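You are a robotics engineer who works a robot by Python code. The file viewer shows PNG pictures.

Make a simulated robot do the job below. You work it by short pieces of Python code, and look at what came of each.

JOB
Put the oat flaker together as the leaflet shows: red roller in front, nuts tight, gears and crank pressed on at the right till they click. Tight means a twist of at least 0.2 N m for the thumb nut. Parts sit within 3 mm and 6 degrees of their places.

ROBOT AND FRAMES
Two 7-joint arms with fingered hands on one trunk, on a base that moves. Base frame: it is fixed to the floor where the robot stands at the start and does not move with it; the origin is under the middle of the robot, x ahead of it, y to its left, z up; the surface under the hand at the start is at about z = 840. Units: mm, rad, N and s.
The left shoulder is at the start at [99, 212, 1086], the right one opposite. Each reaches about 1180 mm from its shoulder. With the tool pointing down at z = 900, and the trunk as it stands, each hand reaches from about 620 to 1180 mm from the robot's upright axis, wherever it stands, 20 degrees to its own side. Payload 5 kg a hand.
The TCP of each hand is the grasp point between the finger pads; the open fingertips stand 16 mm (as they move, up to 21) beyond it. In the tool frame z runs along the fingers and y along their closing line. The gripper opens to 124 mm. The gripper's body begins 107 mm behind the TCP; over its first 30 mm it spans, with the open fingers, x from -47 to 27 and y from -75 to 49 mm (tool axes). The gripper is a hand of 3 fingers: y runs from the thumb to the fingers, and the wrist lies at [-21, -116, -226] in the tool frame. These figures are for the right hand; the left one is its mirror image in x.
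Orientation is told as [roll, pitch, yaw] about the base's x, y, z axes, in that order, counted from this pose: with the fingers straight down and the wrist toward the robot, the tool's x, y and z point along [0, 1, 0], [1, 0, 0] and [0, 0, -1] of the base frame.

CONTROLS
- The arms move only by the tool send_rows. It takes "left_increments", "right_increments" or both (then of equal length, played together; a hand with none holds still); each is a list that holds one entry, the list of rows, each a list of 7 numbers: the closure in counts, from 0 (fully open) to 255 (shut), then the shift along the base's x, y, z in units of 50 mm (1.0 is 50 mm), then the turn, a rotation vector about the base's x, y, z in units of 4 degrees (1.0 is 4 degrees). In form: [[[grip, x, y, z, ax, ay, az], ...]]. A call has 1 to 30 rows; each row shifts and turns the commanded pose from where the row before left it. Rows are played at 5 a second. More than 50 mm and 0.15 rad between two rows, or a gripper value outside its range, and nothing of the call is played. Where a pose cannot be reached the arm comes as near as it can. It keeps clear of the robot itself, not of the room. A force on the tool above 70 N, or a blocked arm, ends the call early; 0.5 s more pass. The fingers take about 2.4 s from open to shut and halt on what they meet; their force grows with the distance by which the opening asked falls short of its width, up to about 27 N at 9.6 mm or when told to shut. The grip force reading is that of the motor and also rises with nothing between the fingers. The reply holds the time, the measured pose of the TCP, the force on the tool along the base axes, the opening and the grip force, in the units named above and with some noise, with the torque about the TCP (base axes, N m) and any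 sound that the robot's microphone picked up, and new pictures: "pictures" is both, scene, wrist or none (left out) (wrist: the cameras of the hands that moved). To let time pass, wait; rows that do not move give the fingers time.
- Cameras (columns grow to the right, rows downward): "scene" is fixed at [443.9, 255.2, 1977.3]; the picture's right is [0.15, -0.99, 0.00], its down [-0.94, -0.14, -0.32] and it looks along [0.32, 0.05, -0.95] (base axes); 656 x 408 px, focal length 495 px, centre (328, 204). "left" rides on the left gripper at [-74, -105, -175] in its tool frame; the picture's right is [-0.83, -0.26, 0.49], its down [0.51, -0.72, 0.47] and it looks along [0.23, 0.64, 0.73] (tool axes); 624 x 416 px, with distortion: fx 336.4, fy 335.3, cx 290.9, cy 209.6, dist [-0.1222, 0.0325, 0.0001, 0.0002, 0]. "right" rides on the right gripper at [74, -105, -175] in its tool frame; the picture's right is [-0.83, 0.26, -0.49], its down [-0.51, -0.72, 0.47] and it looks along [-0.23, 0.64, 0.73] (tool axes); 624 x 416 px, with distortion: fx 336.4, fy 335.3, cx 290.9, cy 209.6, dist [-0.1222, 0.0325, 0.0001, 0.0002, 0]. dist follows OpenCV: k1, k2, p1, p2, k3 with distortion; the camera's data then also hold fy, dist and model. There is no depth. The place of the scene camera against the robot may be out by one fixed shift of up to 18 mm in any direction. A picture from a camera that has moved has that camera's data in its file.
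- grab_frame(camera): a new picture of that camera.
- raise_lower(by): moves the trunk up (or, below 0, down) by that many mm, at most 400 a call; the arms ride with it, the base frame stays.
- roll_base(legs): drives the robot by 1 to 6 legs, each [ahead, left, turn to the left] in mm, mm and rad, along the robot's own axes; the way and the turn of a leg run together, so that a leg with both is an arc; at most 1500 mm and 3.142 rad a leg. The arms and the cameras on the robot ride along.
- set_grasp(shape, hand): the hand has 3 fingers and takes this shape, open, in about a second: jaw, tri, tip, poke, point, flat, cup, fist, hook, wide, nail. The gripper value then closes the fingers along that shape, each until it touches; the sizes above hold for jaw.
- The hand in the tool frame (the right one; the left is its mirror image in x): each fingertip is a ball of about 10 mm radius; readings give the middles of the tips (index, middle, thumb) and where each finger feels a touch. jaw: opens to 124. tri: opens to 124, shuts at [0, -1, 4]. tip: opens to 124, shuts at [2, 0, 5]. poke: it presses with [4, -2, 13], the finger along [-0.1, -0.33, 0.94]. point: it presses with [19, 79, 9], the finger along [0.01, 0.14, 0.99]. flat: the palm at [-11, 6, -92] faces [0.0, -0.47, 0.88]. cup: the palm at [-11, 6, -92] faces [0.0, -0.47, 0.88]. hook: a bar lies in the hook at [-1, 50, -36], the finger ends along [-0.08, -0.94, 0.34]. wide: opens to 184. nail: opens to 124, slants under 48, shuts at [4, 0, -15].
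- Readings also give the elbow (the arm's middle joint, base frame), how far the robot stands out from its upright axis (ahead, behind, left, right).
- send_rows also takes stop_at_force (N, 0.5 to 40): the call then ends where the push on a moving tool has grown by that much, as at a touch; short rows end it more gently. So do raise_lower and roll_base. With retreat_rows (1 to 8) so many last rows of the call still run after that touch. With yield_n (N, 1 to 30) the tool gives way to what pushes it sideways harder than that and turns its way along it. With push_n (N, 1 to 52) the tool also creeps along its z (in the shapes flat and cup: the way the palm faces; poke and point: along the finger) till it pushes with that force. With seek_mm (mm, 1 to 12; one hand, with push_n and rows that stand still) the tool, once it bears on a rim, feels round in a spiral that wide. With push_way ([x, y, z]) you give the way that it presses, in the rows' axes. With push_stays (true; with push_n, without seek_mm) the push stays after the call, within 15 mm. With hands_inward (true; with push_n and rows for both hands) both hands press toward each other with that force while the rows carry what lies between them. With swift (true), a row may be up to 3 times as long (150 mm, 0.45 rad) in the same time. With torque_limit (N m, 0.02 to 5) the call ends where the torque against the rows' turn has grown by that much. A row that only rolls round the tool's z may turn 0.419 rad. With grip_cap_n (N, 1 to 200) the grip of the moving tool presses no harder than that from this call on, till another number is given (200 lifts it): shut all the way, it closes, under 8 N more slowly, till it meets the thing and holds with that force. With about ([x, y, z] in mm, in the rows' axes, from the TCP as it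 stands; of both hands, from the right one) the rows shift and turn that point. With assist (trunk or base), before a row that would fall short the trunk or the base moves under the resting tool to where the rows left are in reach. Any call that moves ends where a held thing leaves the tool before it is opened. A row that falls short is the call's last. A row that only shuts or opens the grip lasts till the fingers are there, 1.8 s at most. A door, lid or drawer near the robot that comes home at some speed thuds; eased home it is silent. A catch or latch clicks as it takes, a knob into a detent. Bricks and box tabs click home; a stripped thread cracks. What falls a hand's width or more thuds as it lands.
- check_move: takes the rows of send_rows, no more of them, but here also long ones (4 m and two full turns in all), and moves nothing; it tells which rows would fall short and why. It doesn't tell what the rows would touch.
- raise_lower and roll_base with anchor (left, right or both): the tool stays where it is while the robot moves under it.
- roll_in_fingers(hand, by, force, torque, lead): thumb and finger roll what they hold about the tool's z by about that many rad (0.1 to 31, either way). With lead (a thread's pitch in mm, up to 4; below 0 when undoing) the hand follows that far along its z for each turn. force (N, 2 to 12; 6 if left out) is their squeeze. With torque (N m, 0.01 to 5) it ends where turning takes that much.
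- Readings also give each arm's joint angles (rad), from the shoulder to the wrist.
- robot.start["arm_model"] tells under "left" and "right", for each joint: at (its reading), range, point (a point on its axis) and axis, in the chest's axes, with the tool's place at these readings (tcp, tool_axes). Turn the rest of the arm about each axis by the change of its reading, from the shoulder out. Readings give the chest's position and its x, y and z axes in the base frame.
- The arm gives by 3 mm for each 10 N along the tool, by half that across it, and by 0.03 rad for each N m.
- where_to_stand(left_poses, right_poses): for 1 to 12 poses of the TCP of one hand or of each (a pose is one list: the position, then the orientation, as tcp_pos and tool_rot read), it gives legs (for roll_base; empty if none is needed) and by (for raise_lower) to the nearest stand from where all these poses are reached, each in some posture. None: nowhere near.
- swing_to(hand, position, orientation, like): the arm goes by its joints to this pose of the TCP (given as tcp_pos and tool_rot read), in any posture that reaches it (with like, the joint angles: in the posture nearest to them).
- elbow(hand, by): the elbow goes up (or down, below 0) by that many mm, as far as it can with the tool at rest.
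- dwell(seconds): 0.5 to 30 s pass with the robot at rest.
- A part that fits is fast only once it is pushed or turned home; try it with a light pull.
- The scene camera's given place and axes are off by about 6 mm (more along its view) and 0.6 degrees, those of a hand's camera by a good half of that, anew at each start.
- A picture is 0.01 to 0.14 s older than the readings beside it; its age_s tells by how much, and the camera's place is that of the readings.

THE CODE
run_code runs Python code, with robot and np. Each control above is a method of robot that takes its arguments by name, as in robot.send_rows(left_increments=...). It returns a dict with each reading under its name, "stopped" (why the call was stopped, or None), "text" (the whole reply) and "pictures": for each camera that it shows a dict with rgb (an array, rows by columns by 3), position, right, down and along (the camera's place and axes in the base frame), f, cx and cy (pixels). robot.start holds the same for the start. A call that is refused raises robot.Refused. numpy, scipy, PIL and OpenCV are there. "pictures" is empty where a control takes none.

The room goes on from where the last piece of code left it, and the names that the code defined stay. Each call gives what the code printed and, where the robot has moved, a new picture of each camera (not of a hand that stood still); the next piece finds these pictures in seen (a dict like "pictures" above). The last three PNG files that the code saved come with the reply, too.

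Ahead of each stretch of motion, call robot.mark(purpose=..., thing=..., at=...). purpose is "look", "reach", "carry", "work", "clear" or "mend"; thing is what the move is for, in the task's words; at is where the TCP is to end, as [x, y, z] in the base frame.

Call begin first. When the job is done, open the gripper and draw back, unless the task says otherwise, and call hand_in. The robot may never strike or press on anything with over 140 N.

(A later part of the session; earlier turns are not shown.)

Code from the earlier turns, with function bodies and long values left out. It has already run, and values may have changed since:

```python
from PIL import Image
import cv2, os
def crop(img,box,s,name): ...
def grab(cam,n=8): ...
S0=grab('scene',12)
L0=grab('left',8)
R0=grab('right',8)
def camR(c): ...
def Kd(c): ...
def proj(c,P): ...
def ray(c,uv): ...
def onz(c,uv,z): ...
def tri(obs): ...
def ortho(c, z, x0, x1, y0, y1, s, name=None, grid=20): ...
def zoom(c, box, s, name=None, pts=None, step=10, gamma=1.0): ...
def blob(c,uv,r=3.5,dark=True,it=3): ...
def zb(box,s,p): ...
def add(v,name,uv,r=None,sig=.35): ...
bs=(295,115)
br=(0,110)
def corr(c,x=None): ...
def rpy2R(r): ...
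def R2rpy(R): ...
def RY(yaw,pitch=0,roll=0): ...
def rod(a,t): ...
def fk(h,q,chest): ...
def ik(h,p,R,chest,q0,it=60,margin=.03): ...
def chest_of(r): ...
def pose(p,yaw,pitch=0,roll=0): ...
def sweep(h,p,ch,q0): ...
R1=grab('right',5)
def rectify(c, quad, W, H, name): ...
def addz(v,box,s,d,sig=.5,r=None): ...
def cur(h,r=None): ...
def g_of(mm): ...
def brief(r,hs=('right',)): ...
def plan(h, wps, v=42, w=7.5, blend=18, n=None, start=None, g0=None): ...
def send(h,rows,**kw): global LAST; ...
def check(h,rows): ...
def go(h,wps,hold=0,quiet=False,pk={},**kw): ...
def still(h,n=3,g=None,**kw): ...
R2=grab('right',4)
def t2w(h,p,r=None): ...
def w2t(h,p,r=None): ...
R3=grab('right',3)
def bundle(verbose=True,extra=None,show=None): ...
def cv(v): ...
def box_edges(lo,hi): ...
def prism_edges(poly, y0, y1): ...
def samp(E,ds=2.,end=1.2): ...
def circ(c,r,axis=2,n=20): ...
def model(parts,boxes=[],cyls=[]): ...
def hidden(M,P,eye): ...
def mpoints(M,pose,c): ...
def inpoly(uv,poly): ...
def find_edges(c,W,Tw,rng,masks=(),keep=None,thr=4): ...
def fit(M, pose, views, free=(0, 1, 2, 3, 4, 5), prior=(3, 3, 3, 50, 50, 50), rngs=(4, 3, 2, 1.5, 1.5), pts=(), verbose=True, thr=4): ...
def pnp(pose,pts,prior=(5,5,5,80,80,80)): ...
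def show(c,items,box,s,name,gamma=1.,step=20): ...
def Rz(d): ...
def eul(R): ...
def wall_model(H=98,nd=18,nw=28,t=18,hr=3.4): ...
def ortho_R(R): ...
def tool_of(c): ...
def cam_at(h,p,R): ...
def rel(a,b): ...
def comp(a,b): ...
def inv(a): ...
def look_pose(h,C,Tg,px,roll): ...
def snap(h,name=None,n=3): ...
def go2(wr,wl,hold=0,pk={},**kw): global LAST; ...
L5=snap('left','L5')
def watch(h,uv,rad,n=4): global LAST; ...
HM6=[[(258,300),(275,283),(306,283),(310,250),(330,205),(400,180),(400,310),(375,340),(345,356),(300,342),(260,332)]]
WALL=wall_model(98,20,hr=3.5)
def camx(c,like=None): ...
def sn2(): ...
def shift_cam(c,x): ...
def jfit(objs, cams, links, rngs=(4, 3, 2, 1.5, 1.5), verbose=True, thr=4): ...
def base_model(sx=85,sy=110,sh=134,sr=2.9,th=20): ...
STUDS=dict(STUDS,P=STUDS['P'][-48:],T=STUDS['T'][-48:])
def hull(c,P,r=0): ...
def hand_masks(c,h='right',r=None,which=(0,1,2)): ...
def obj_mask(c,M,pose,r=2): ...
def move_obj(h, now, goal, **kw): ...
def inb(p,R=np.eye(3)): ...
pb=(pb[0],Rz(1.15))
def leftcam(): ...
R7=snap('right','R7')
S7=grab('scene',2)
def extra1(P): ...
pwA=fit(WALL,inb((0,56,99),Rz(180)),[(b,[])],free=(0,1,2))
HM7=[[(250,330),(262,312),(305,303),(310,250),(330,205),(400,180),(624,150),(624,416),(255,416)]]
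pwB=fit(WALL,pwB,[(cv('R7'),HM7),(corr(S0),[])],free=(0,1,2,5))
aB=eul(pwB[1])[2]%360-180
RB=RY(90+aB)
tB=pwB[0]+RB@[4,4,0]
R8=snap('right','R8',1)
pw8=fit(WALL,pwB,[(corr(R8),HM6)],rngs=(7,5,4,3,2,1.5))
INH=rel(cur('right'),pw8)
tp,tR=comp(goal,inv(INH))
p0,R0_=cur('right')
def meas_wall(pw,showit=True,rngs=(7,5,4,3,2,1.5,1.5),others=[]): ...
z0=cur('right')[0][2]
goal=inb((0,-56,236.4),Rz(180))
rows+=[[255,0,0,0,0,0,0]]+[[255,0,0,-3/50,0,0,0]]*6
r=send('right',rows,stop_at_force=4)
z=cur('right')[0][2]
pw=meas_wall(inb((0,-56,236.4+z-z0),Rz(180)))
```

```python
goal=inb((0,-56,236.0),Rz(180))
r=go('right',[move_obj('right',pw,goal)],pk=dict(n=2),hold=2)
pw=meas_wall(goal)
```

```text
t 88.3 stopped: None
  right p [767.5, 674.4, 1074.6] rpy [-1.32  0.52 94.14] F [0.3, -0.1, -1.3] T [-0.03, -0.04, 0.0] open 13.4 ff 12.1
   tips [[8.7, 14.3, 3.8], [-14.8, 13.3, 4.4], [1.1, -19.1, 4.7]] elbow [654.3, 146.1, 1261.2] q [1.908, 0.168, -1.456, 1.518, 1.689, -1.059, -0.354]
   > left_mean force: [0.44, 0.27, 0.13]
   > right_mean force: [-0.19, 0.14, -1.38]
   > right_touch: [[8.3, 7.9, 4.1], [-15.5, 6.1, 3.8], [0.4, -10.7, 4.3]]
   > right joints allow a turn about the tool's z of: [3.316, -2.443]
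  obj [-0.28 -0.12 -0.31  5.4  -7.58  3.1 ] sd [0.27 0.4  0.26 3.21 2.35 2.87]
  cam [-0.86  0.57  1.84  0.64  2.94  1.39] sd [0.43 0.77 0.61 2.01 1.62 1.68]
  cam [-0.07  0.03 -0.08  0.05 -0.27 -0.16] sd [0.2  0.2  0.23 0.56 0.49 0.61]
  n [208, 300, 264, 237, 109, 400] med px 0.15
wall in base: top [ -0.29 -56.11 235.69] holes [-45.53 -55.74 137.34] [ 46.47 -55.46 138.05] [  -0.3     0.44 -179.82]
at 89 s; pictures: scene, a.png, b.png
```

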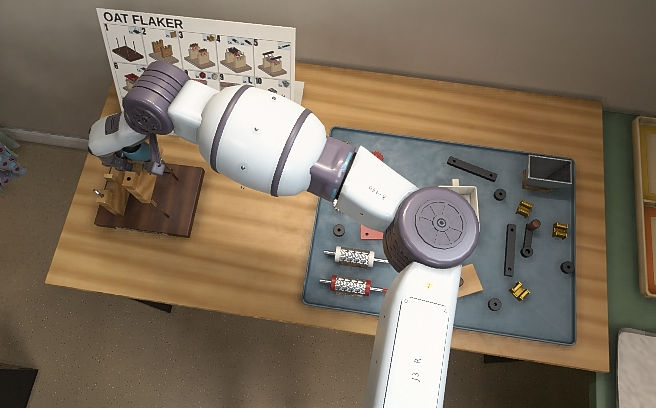

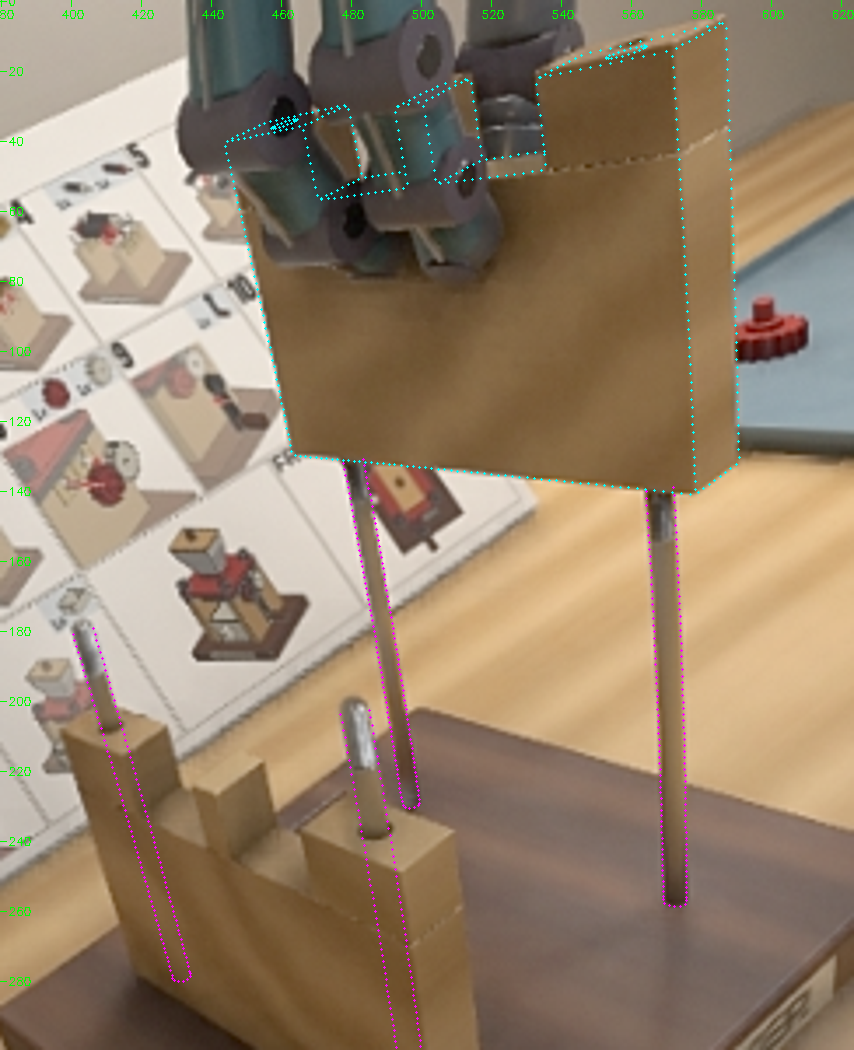

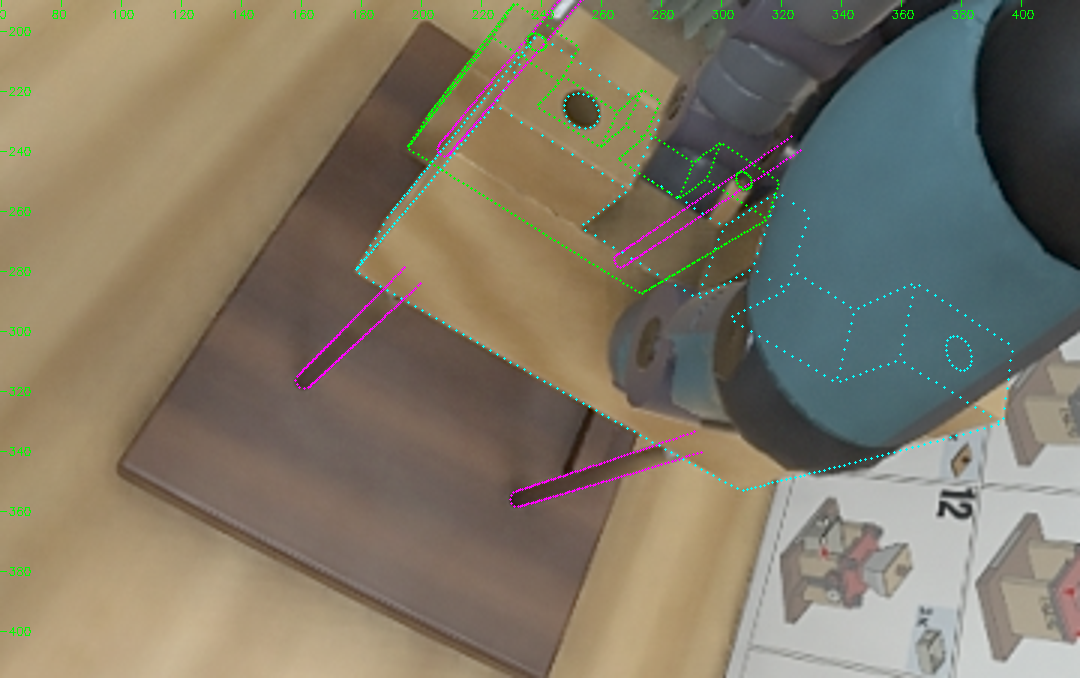

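```python
z0=cur('right')[0][2]
rows=[[255,-.1/50,-.1/50,-2/50,0,0,0]]*3+[[255,0,0,-5/50,0,0,0]]*24+[[255,0,0,-4/50,0,0,0]]*3
r=send('right',rows,stop_at_force=5);brief(r)
z=cur('right')[0][2]
pw=meas_wall(inb((0,-56,235.7+z-z0),Rz(180)))
```

```text
t 93.1 stopped: stopped in row 8 (right hand): the force on the tool changed by as much as was asked; the commanded pose now lies on the row's line, as far along as the tool got
  right p [767.4, 675.0, 1057.2] rpy [-1.32  0.52 94.14] F [-0.1, 0.1, -0.7] T [0.01, 0.0, 0.03] open 15.0 ff 12.0
   tips [[9.0, 15.1, 4.6], [-14.8, 13.3, 4.4], [0.3, -19.3, 2.4]] elbow [651.9, 143.2, 1247.9] q [1.881, 0.169, -1.461, 1.52, 1.667, -1.047, -0.36]
   > right_touch: [[9.4, 8.2, 3.6], [-14.7, 6.1, 3.7], [0.4, -11.3, 3.4]]
   > right joints allow a turn about the tool's z of: [3.316, -2.443]
   > stopped in row 8 (right hand): the force on the tool changed by as much as was asked; the commanded pose now lies on the row's line, as far along as the tool got
  obj [  1.03   0.77  -0.67 -11.52  17.8   -3.57] sd [0.27 0.4  0.26 3.27 2.45 2.88]
  cam [-1.3   1.24  1.68 -0.17  2.81  1.55] sd [0.44 0.78 0.6  2.09 1.56 1.66]
  cam [-0.09  0.07 -0.04 -0.01 -0.4  -0.2 ] sd [0.2  0.2  0.23 0.57 0.49 0.61]
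  n [186, 264, 260, 239, 155, 409] med px 0.16
wall in base: top [  1.05 -55.25 217.63] holes [-46.71 -56.17 120.48] [ 45.27 -56.51 118.82] [  0.64  -1.03 179.79]
at 94 s; pictures: scene, right, a.png, b.png
```

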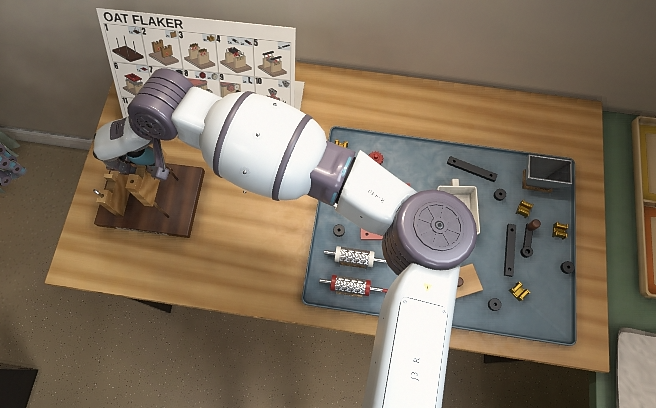

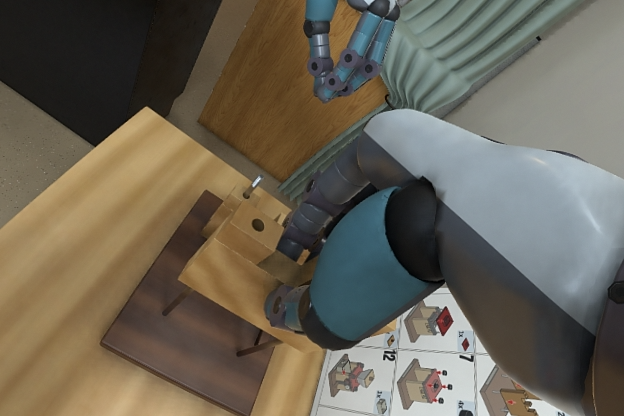

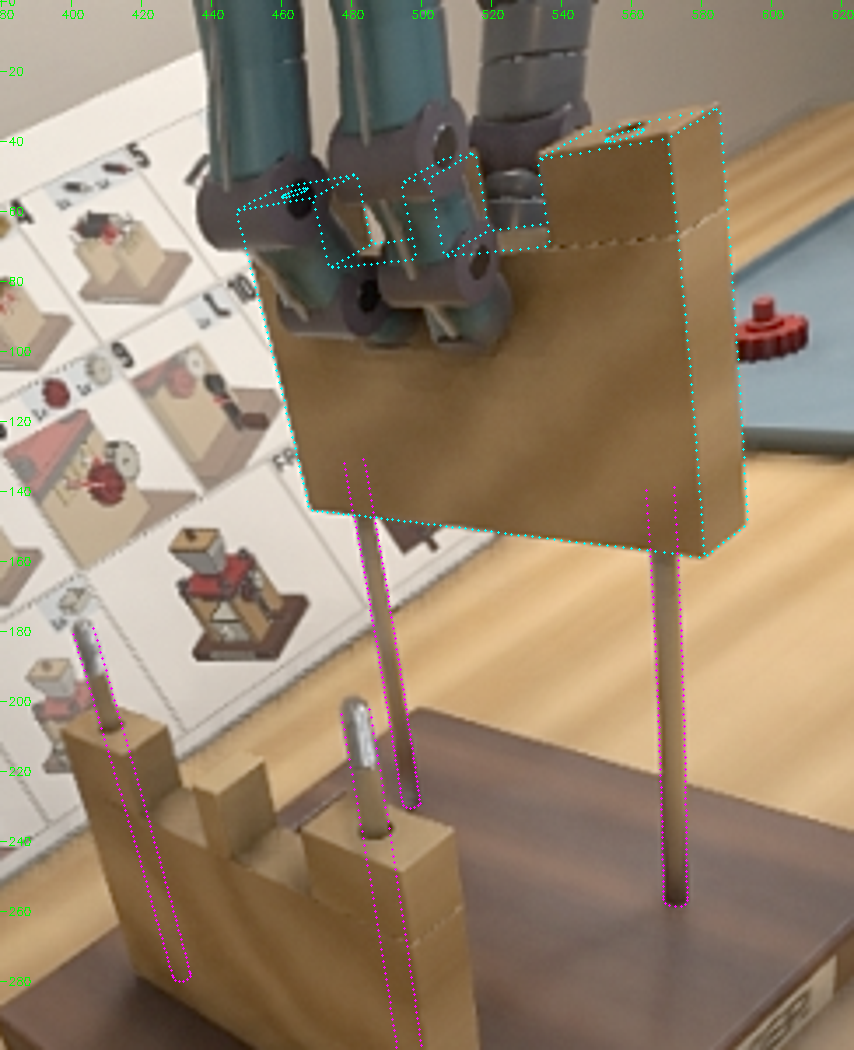

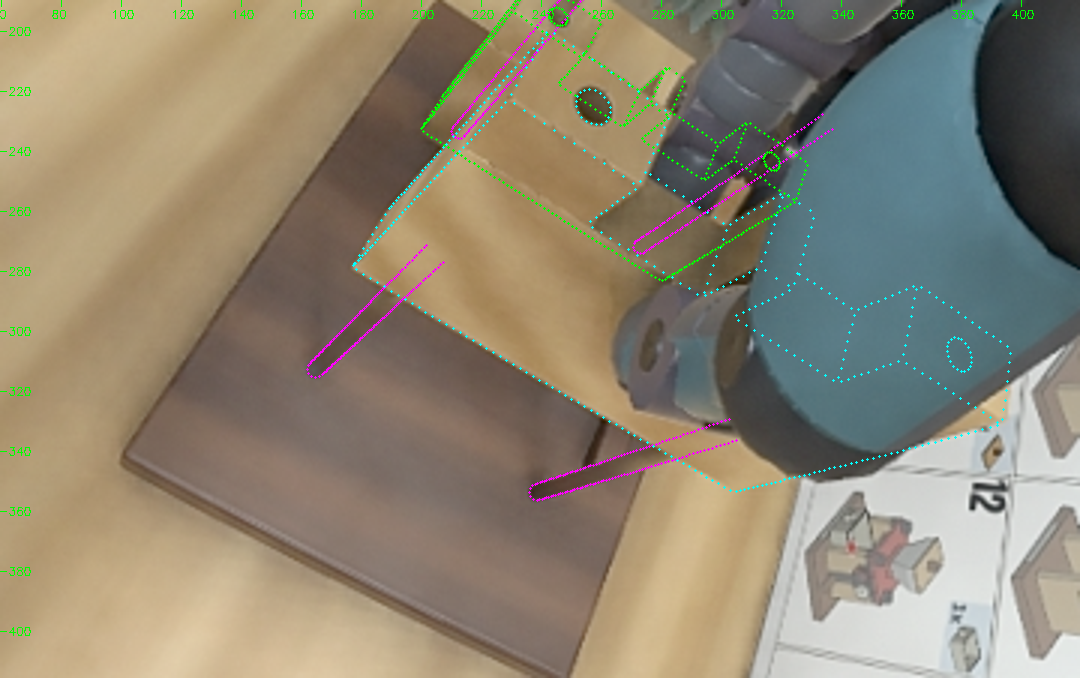

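```python
z0=cur('right')[0][2]
g1=move_obj('right',pw,inb((0.2,-56,213),Rz(180)))
rows=plan('right',[g1],n=2)
rows+=[[255,0,0,-5/50,0,0,0]]*22+[[255,0,0,-2.5/50,0,0,0]]*4
r=send('right',rows,stop_at_force=9);brief(r)
z=cur('right')[0][2]
pw=meas_wall(inb((0,-56,max(217.6+z-z0,99)),Rz(180)),showit=False)
zoom(leftcam(),(364,100,624,400),3,'a.png',gamma=.7);
```

```text
t 102.2 stopped: stopped in row 28 (right hand): the force on the tool changed by as much as was asked; the commanded pose now lies on the row's line, as far along as the tool got
  right p [766.7, 676.5, 938.1] rpy [-2.35  0.   94.25] F [0.1, 2.2, 0.8] T [0.09, 0.01, 0.05] open 13.0 ff 11.2
   tips [[8.6, 15.3, 3.7], [-14.8, 13.3, 4.4], [1.6, -19.4, 4.8]] elbow [643.5, 140.0, 1179.9] q [1.751, 0.175, -1.539, 1.501, 1.559, -0.927, -0.41]
   > right_touch: [[8.7, 8.6, 3.6], [-15.3, 6.5, 4.1], [0.7, -11.1, 3.7]]
   > right joints allow a turn about the tool's z of: [3.142, -2.618]
   > stopped in row 28 (right hand): the force on the tool changed by as much as was asked; the commanded pose now lies on the row's line, as far along as the tool got
  obj [ -0.48   1.02   1.24  -3.71   0.51 -10.03] sd [0.21 0.3  0.29 3.51 2.79 3.95]
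  cam [-1.18  1.67  1.93 -0.29  0.74  1.24] sd [0.51 0.61 0.5  2.15 1.93 1.98]
  cam [-0.01  0.06 -0.03  0.04 -0.16 -0.13] sd [0.21 0.2  0.25 0.57 0.54 0.63]
  n [40, 37, 255, 190, 189, 416] med px 0.17
wall in base: top [ -0.46 -54.97 100.24] holes [-46.52 -54.87   2.26] [ 45.47 -55.79   2.21] [  0.21  -0.03 179.43]
at 105 s; pictures: scene, right, a.png
```

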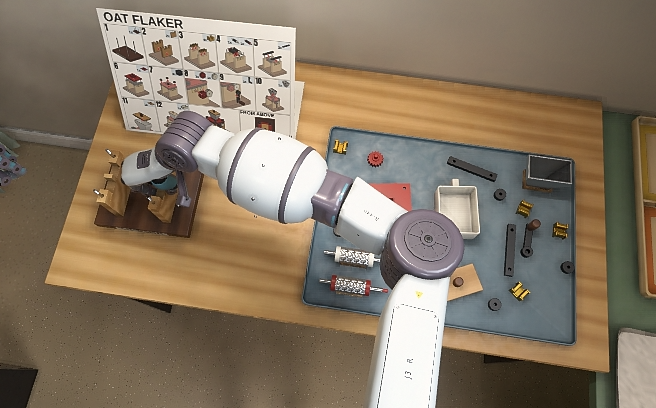

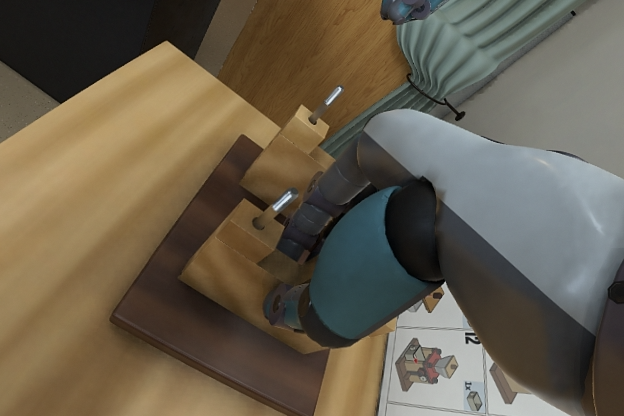

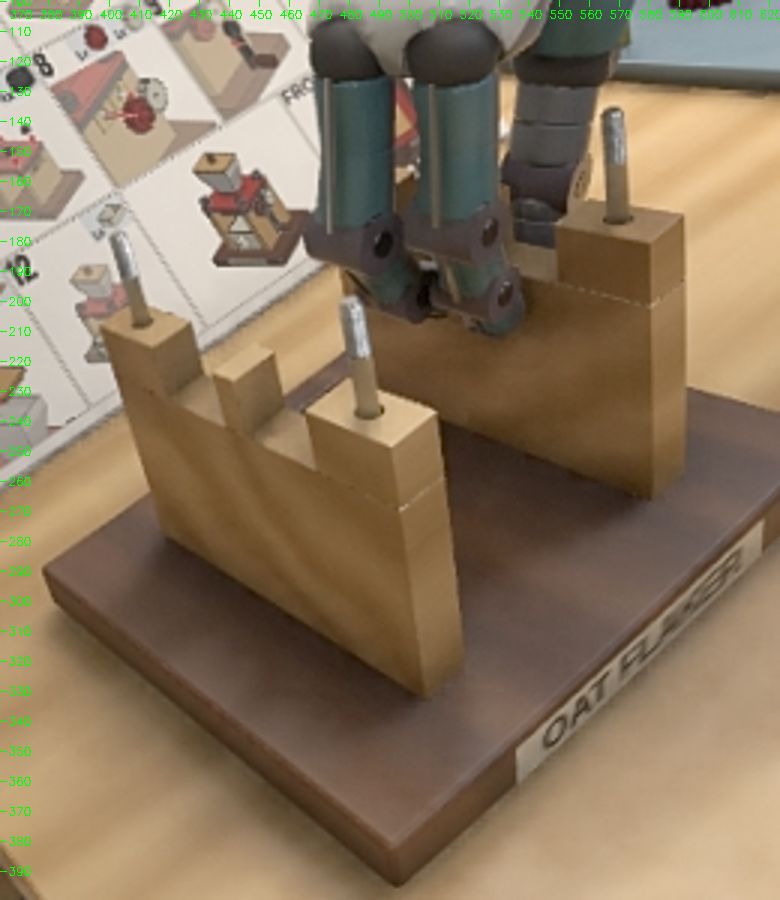

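```python
def tile(ims,name):
    H=max(i.shape[0] for i in ims);Image.fromarray(np.hstack([np.pad(i,((0,H-i.shape[0]),(0,4),(0,0))) for i in ims])).save(name)
tile([zoom(R1,(160,302,210,352),9,gamma=.8),zoom(R0,(198,300,248,350),9,gamma=.8),zoom(L0,(368,75,413,120),10,gamma=.8)],'a.png')
tile([zoom(R7,(208,240,264,292),8,gamma=.8),zoom(R8,(355,370,420,416),8,gamma=.8),zoom(L5,(540,90,590,135),8,gamma=.8)],'b.png')
tile([zoom(R3,(0,170,50,245),8,gamma=.8),zoom(R2,(0,215,50,285),8,gamma=.8),zoom(R1,(0,15,40,50),12,gamma=.8)],'c.png')
```

```text
at 105 s; pictures: a.png, b.png, c.png
```

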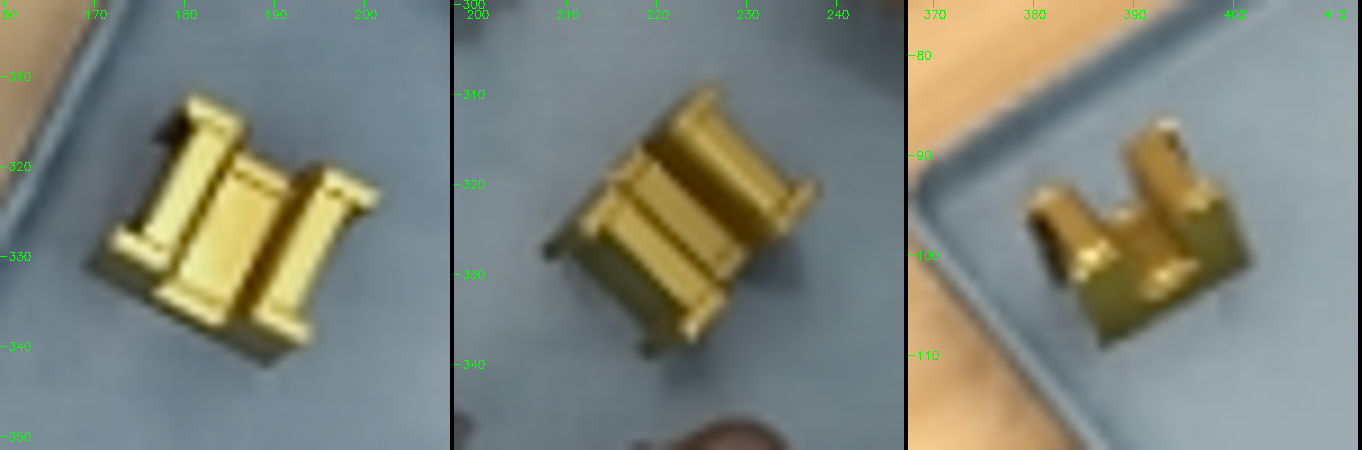

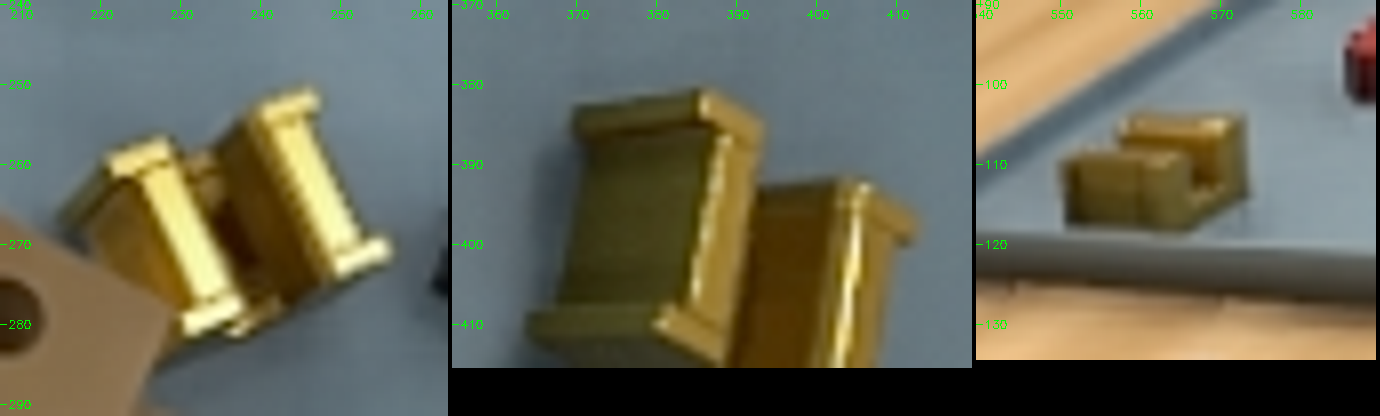

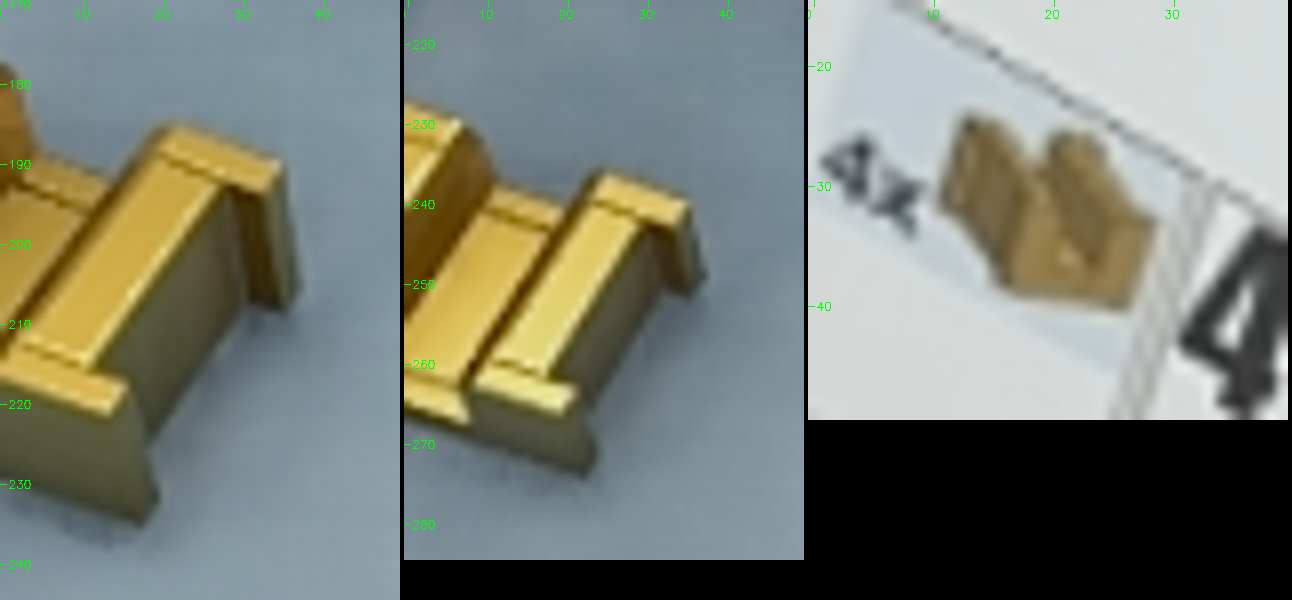

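```python
q3=lambda p:(cv('R3'),zb((0,170),8,p));q2=lambda p:(cv('R2'),zb((0,215),8,(p[0]-404,p[1])));q1=lambda p:(cv('R1'),zb((160,302),9,p));ql=lambda p:(cv('L0'),zb((368,75),10,(p[0]-908,p[1])))
B={'br_top':[q3((281,160)),q2((690,200)),q1((381,196)),ql((1174,120))],'fr_top':[q3((112,415)),q2((565,414)),q1((305,344))],'fr_bot':[q3((146,525)),q2((588,478)),q1((267,365)),ql((1252,265))],
 'br_in':[q3((180,122)),q2((605,173)),q1((328,168))],'body_br':[q3((221,184)),q2((643,222)),q1((350,205))],'fl_bot':[q1((85,265)),ql((1103,348))],'floor_fr':[q2((468,422)),q1((218,326))],'body_fr':[q3((97,368)),q2((548,378)),q1((289,317))]}
for k,o in B.items(): print(k,*tri(o))
zt=867
print('fl_top',onz(*q1((110,247)),zt),'bl_top',onz(*q1((193,93)),zt),'fr',onz(*q1((305,344)),zt),'br',onz(*q1((381,196)),zt))
print('floor fl',onz(*q1((153,292)),855),onz(*q1((218,326)),855))
```

```text
br_top [974.25 290.41 868.42] [[0.7, 1.0], [-0.2, 0.4], [-0.2, -0.2], [-0.3, -0.2]]
fr_top [949.59 291.45 867.95] [[0.3, 0.2], [-0.3, -0.1], [0.1, -0.0]]
fr_bot [949.8  291.86 847.24] [[-0.1, 0.1], [-0.3, -0.3], [0.0, -0.1], [0.3, -0.0]]
br_in [974.71 299.13 868.41] [[-0.2, 0.4], [-0.1, -0.0], [0.2, -0.1]]
body_br [970.95 293.78 868.21] [[0.3, 0.3], [-0.3, -0.1], [0.1, -0.0]]
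fl_bot [951.37 323.65 848.4 ] [[-0.1, -0.1], [0.1, -0.0]]
floor_fr [949.79 302.36 855.04] [[0.1, -0.1], [-0.0, 0.1]]
body_fr [953.04 294.85 866.38] [[-0.3, 0.8], [-0.3, -0.1], [0.3, -0.3]]
fl_top [950.48 323.4  867.  ] bl_top [976.16 322.37 867.  ] fr [949.78 291.33 867.  ] br [974.53 289.84 867.  ]
floor fl [950.35 313.36 855.  ] [949.89 302.35 855.  ]
at 105 s; pictures: none, as the robot has not moved
```

```python
def poly_edges(P,close=True):
    P=np.array(P,float);return [(P[i],P[(i+1)%len(P)]) for i in range(len(P)-(0 if close else 1))]
def bearing_model(fw=16.4,bw=13.3,L=12.5,li=9.5,H=20,sw=5.4,ch=7.6,fz=7):
    E=[]
    for s in (-1,1):
        y=s*L;E+=poly_edges([(-fw,y,0),(fw,y,0),(fw,y,H),(ch,y,H),(sw,y,H-4),(sw,y,fz),(-sw,y,fz),(-sw,y,H-4),(-ch,y,H),(-fw,y,H)])
        for t in (-1,1):
            E+=poly_edges([(t*fw,y,H),(t*fw,s*li,H),(t*bw,s*li,H)],False)+poly_edges([(t*fw,y,0),(t*fw,s*li,0),(t*fw,s*li,H)],False)
        E+=poly_edges([(s*bw,-li,H),(s*bw,li,H)],False)+poly_edges([(s*bw,-li,0),(s*bw,li,0)],False)+poly_edges([(s*ch,-L,H),(s*ch,L,H)],False)+poly_edges([(s*sw,-L,fz),(s*sw,L,fz)],False)
    bx=[((-bw,-L,0),(bw,L,fz))]
    for s in (-1,1):
        for x0,x1,y0,y1,z1 in ((sw,bw,-L,L,H-4),(ch,bw,-L,L,H),(ch,fw,li,L,H),(ch,fw,-L,-li,H)):
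            bx.append(((min(s*x0,s*x1),y0,0),(max(s*x0,s*x1),y1,z1)))
    return model([samp(E,1.5,1.)],bx)
BEAR=bearing_model();ZT=848.
# bearing yaw a: tool yaw for a pinch along the channel is a+90
cS=corr(grab('scene',1)) if False else corr(S0)
ini={'b1':((962.7,307,ZT),-92),'b2':(np.r_[onz(cv('R0'),(223,324),860)[:2],ZT],-20),'b3':(np.r_[onz(corr(S7),(561,231),858)[:2],ZT],-15),'b4':(np.r_[onz(cv('R7'),(237,268),860)[:2],ZT],48)}
R8c=corr(R8)
vw={'b1':[cv('R1'),cv('R2'),cv('R3'),cv('L0')],'b2':[cv('R0'),cv('R7'),corr(S7)],'b3':[cv('R7'),R8c,corr(S7)],'b4':[cv('R7'),corr(S7)]}
PB={};ims=[]
for k in ini:
    ms=lambda c:([[(190,260),(228,277),(230,300),(190,300)]] if k=='b4' and c['cam']=='right' else [])
    PB[k]=fit(BEAR,(np.array(ini[k][0]),Rz(ini[k][1])),[(c,ms(c)) for c in vw[k]],free=(0,1,5),prior=(3,3,1,50,50,150),rngs=(3,2.5,2,1.5,1,1));print(k,PB[k][0],eul(PB[k][1]))
    c=vw[k][0];u=proj(c,PB[k][0]+[0,0,10]).astype(int);show(c,[(BEAR,PB[k])],(u[0]-24,u[1]-24,u[0]+24,u[1]+24),7,'t.png');ims.append(np.array(Image.open('t.png')))
tile(ims,'a.png')
os.remove('t.png')
```

```text
fit dx [-0.35  0.37  0.    0.    0.   -8.65] sd [0.06 0.04 3.37] n [239, 132, 102, 217] med px 0.225
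b1 [962.35 307.37 848.  ] [  0.    0.  -92.5]
fit dx [0.36 0.25 0.   0.   0.   3.33] sd [0.08 0.07 5.33] n [231, 89, 215] med px 0.235
b2 [ 871.01 -135.83  848.  ] [  0.     0.   -19.81]
fit dx [  1.5    2.88   0.     0.     0.   181.99] sd [0.09 0.08 5.34] n [124, 60, 231] med px 0.27
b3 [ 830.9  -218.37  848.  ] [ 0.    0.   -4.57]
fit dx [-0.86 -0.68  0.    0.    0.   28.17] sd [0.06 0.08 5.17] n [190, 237] med px 0.21
b4 [ 677.88 -130.32  848.  ] [ 0.    0.   49.61]
at 105 s; pictures: a.png
```

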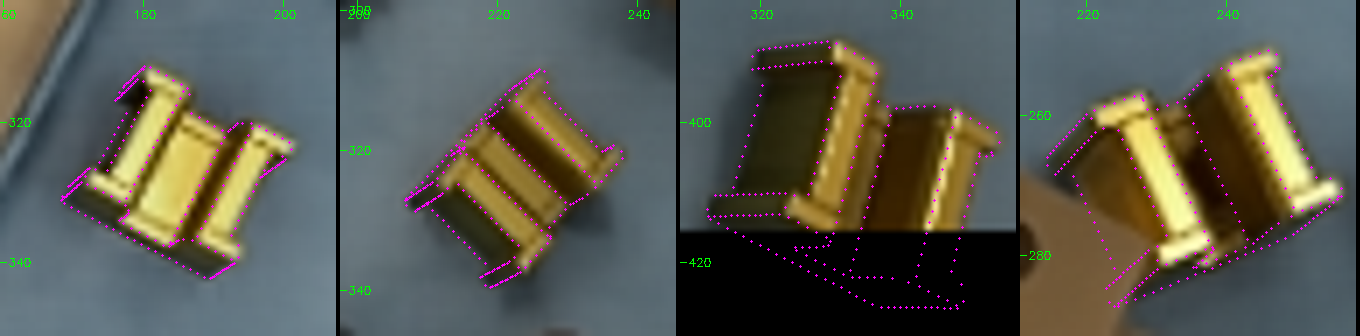

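```python
print('handle top',tri([(corr(S0),zb(bs,4.5,(1085,489))),(cv('R0'),zb(br,4,(915,976)))]))
b=leftcam();a=corr(snap('right',None,1))
P,R=cur('right')
def onplane(c,uv,p,n):
    v=ray(c,uv);return c['position']+v*((p-c['position'])@n)/(v@n)
for nm,u,x in (('index DIP',(505,293),19),('index PIP',(488,233),20),('index MCP',(452,62),10),('thumb IP',(580,182),13)):
    print(nm,w2t('right',onplane(b,zb((364,100),3,u),t2w('right',[x,0,0]),R[:,0])))
for nm,u,x in (('thumb IP ring',(276,309),13),('thumb MCP ring',(301,305),14)):
    print(nm,w2t('right',onplane(a,u,t2w('right',[x,0,0]),R[:,0])))
tile([zoom(R8,(370,270,470,370),6,gamma=.7),zoom(S7,(500,190,590,280),7,gamma=.7)],'a.png')
```

```text
handle top (array([ 826.45, -149.08,  895.24]), [[-0.1, -0.1], [0.1, 0.3]])
index DIP [ 19.   24.4 -11. ]
index PIP [ 20.    32.81 -38.  ]
index MCP [ 10.    27.71 -90.12]
thumb IP [ 13.   -30.82 -21.05]
thumb IP ring [ 13.   -35.33 -24.41]
thumb MCP ring [ 14.   -42.   -53.68]
at 107 s; pictures: a.png
```

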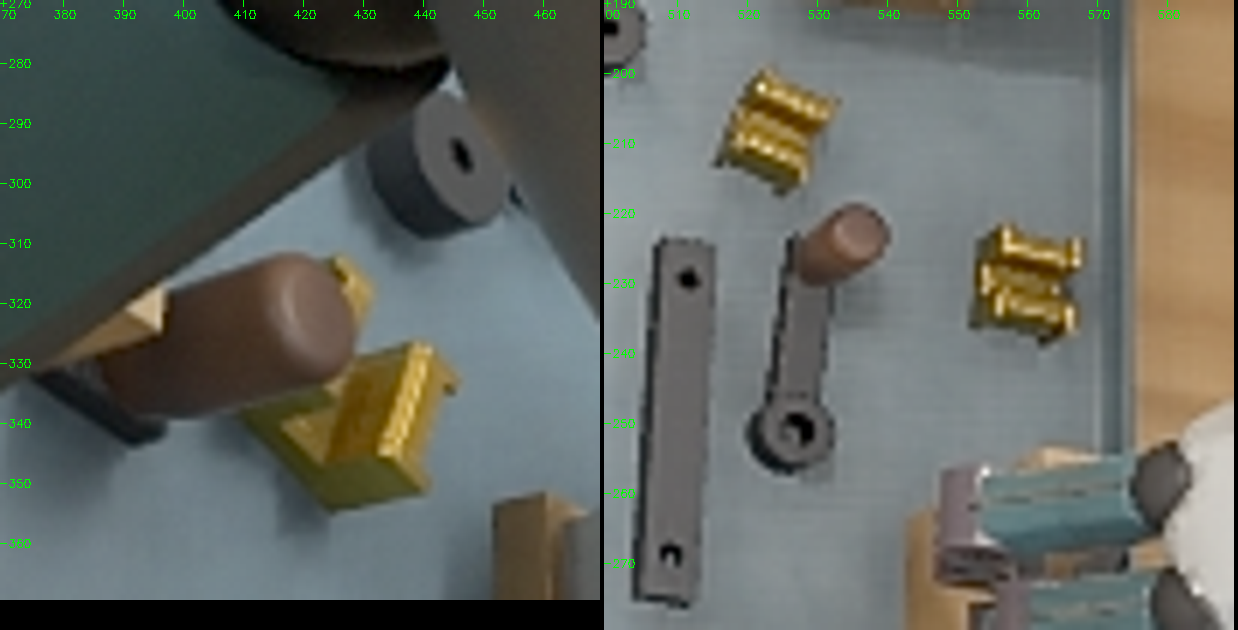

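```python
S8=S7
for z in (848,854): 
    ims=[ortho(c,z,570,880,-280,-170,3,grid=10) for c in (corr(S7),cv('R7'),R8c)]
    tile(ims,'a.png' if z==848 else 'b.png')
```

```text
at 107 s; pictures: a.png, b.png
```

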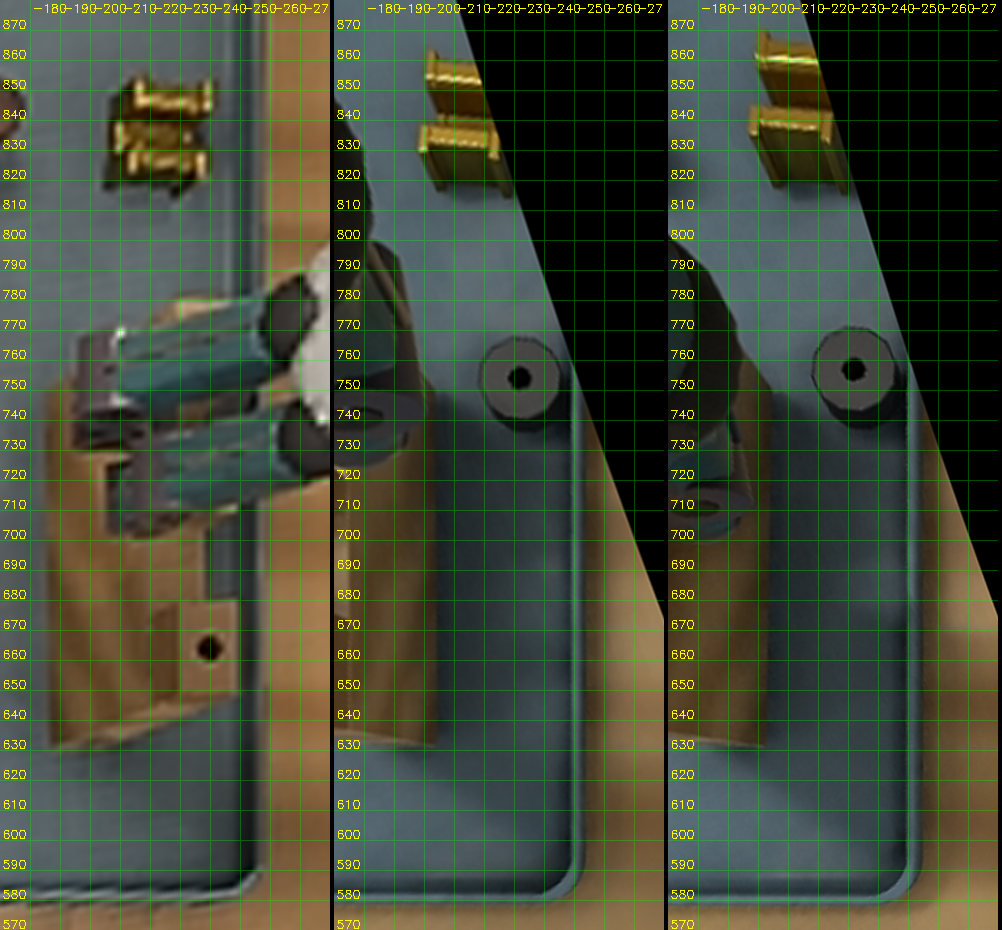

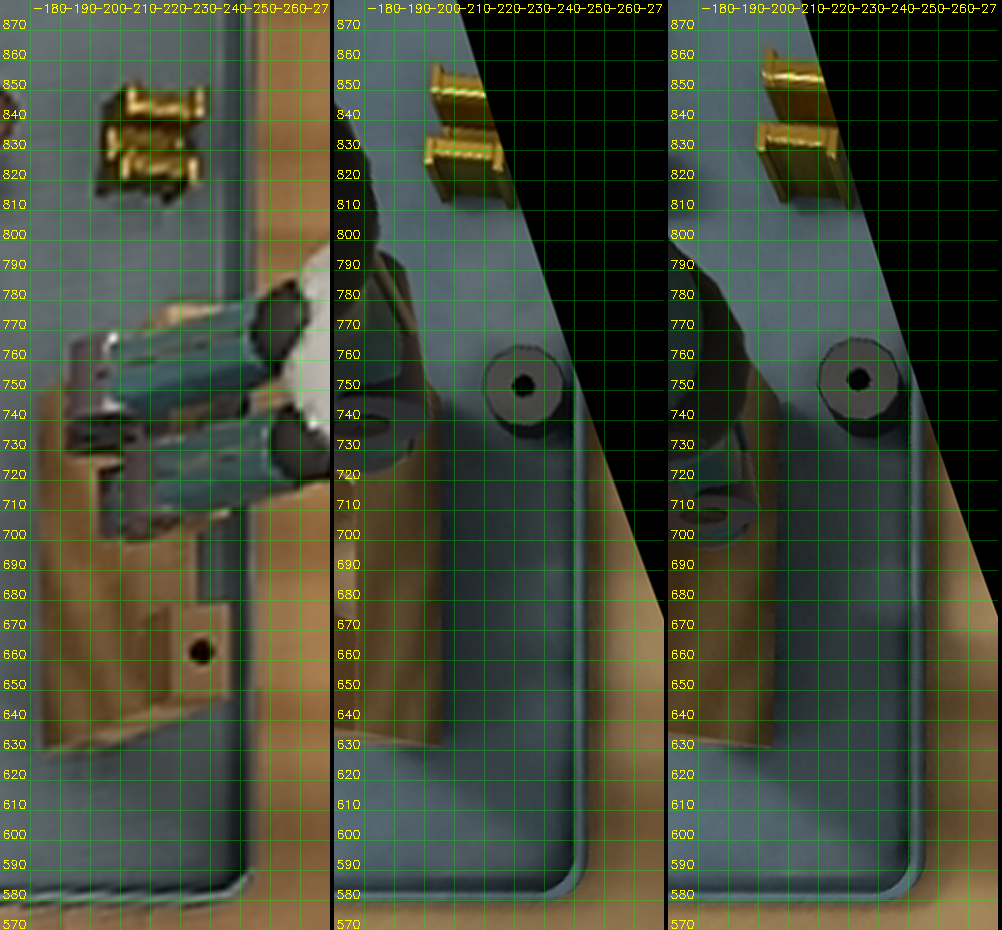

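```python
p0,R0_=cur('right')
robot.mark(purpose='clear',thing='second side wall',at=(p0+[0,0,100]).tolist())
send('right',[[g_of(38),0,0,0,0,0,0]])
def bear_grasp(pose,flip=0,zb_=13):
    R=RY(eul(pose[1])[2]+90+flip);return pose[0]+[0,0,zb_+4.5]+R@[1.5,2,0],R
gp,gR=bear_grasp(PB['b1'])
robot.mark(purpose='reach',thing='first bearing',at=gp.tolist())
r=go('right',[(p0+[0,0,110],None,g_of(42)),((820,540,1045),RY(65)),(gp+[-15,15,95],gR),(gp+[0,0,32],gR)],pk=dict(v=44))
R9=snap('right','R9',2);L9=leftcam()
def thumb_mask(): return [[(250,330),(260,305),(303,292),(310,250),(330,205),(400,180),(624,150),(624,416),(250,416)]]
c=corr(R9);pb1=fit(BEAR,PB['b1'],[(c,thumb_mask()+hand_masks(c,which=(0,1)))],free=(0,1,5),prior=(3,3,1,50,50,60),rngs=(4,3,2,1.5,1,1));print(pb1[0],eul(pb1[1]))
show(c,[(BEAR,pb1)],(210,220,340,370),6,'a.png')
pwA=fit(WALL,inb((0,56,99.5),Rz(180)),[(L9,[])],free=(0,1,2));pwB=fit(WALL,inb((0,-56,99.5),Rz(180)),[(L9,[obj_mask(L9,WALL,pwA)])],free=(0,1,2));print(rel(pb,pwA)[0],rel(pb,pwB)[0])
show(L9,[(WALL,pwA),(WALL,pwB),(STUDS,pb)],(384,120,624,340),5,'b.png',.7)
```

```text
t 113.3 stopped: None
  right p [962.3, 309.7, 896.2] rpy [ 0.23 -0.11 -2.35] F [0.5, -1.4, 0.4] T [0.02, 0.01, 0.01] open 42.7 ff 0.0
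   tips [[7.8, 31.1, 5.1], [-15.9, 31.2, 5.1], [-0.3, -31.7, 2.5]] elbow [579.0, -54.5, 1190.4] q [1.756, 0.607, -1.602, 1.595, 0.775, -1.134, 1.223]
   > right joints allow a turn about the tool's z of: [2.269, -2.967]
fit dx [-0.57 -0.23  0.    0.    0.   19.88] sd [0.1  0.08 5.95] n [139] med px 0.28
[961.78 307.14 848.  ] [  0.     0.   -91.36]
fit dx [ 0.55 -0.38  0.02  0.    0.    0.  ] sd [0.22 0.18 0.23] n [442] med px 0.23
fit dx [ 0.94 -1.19 -0.25  0.    0.    0.  ] sd [0.23 0.34 0.24] n [416] med px 0.245
[ 0.54 55.61 99.52] [  0.92 -57.2   99.25]
at 114 s; pictures: scene, right, a.png, b.png
```

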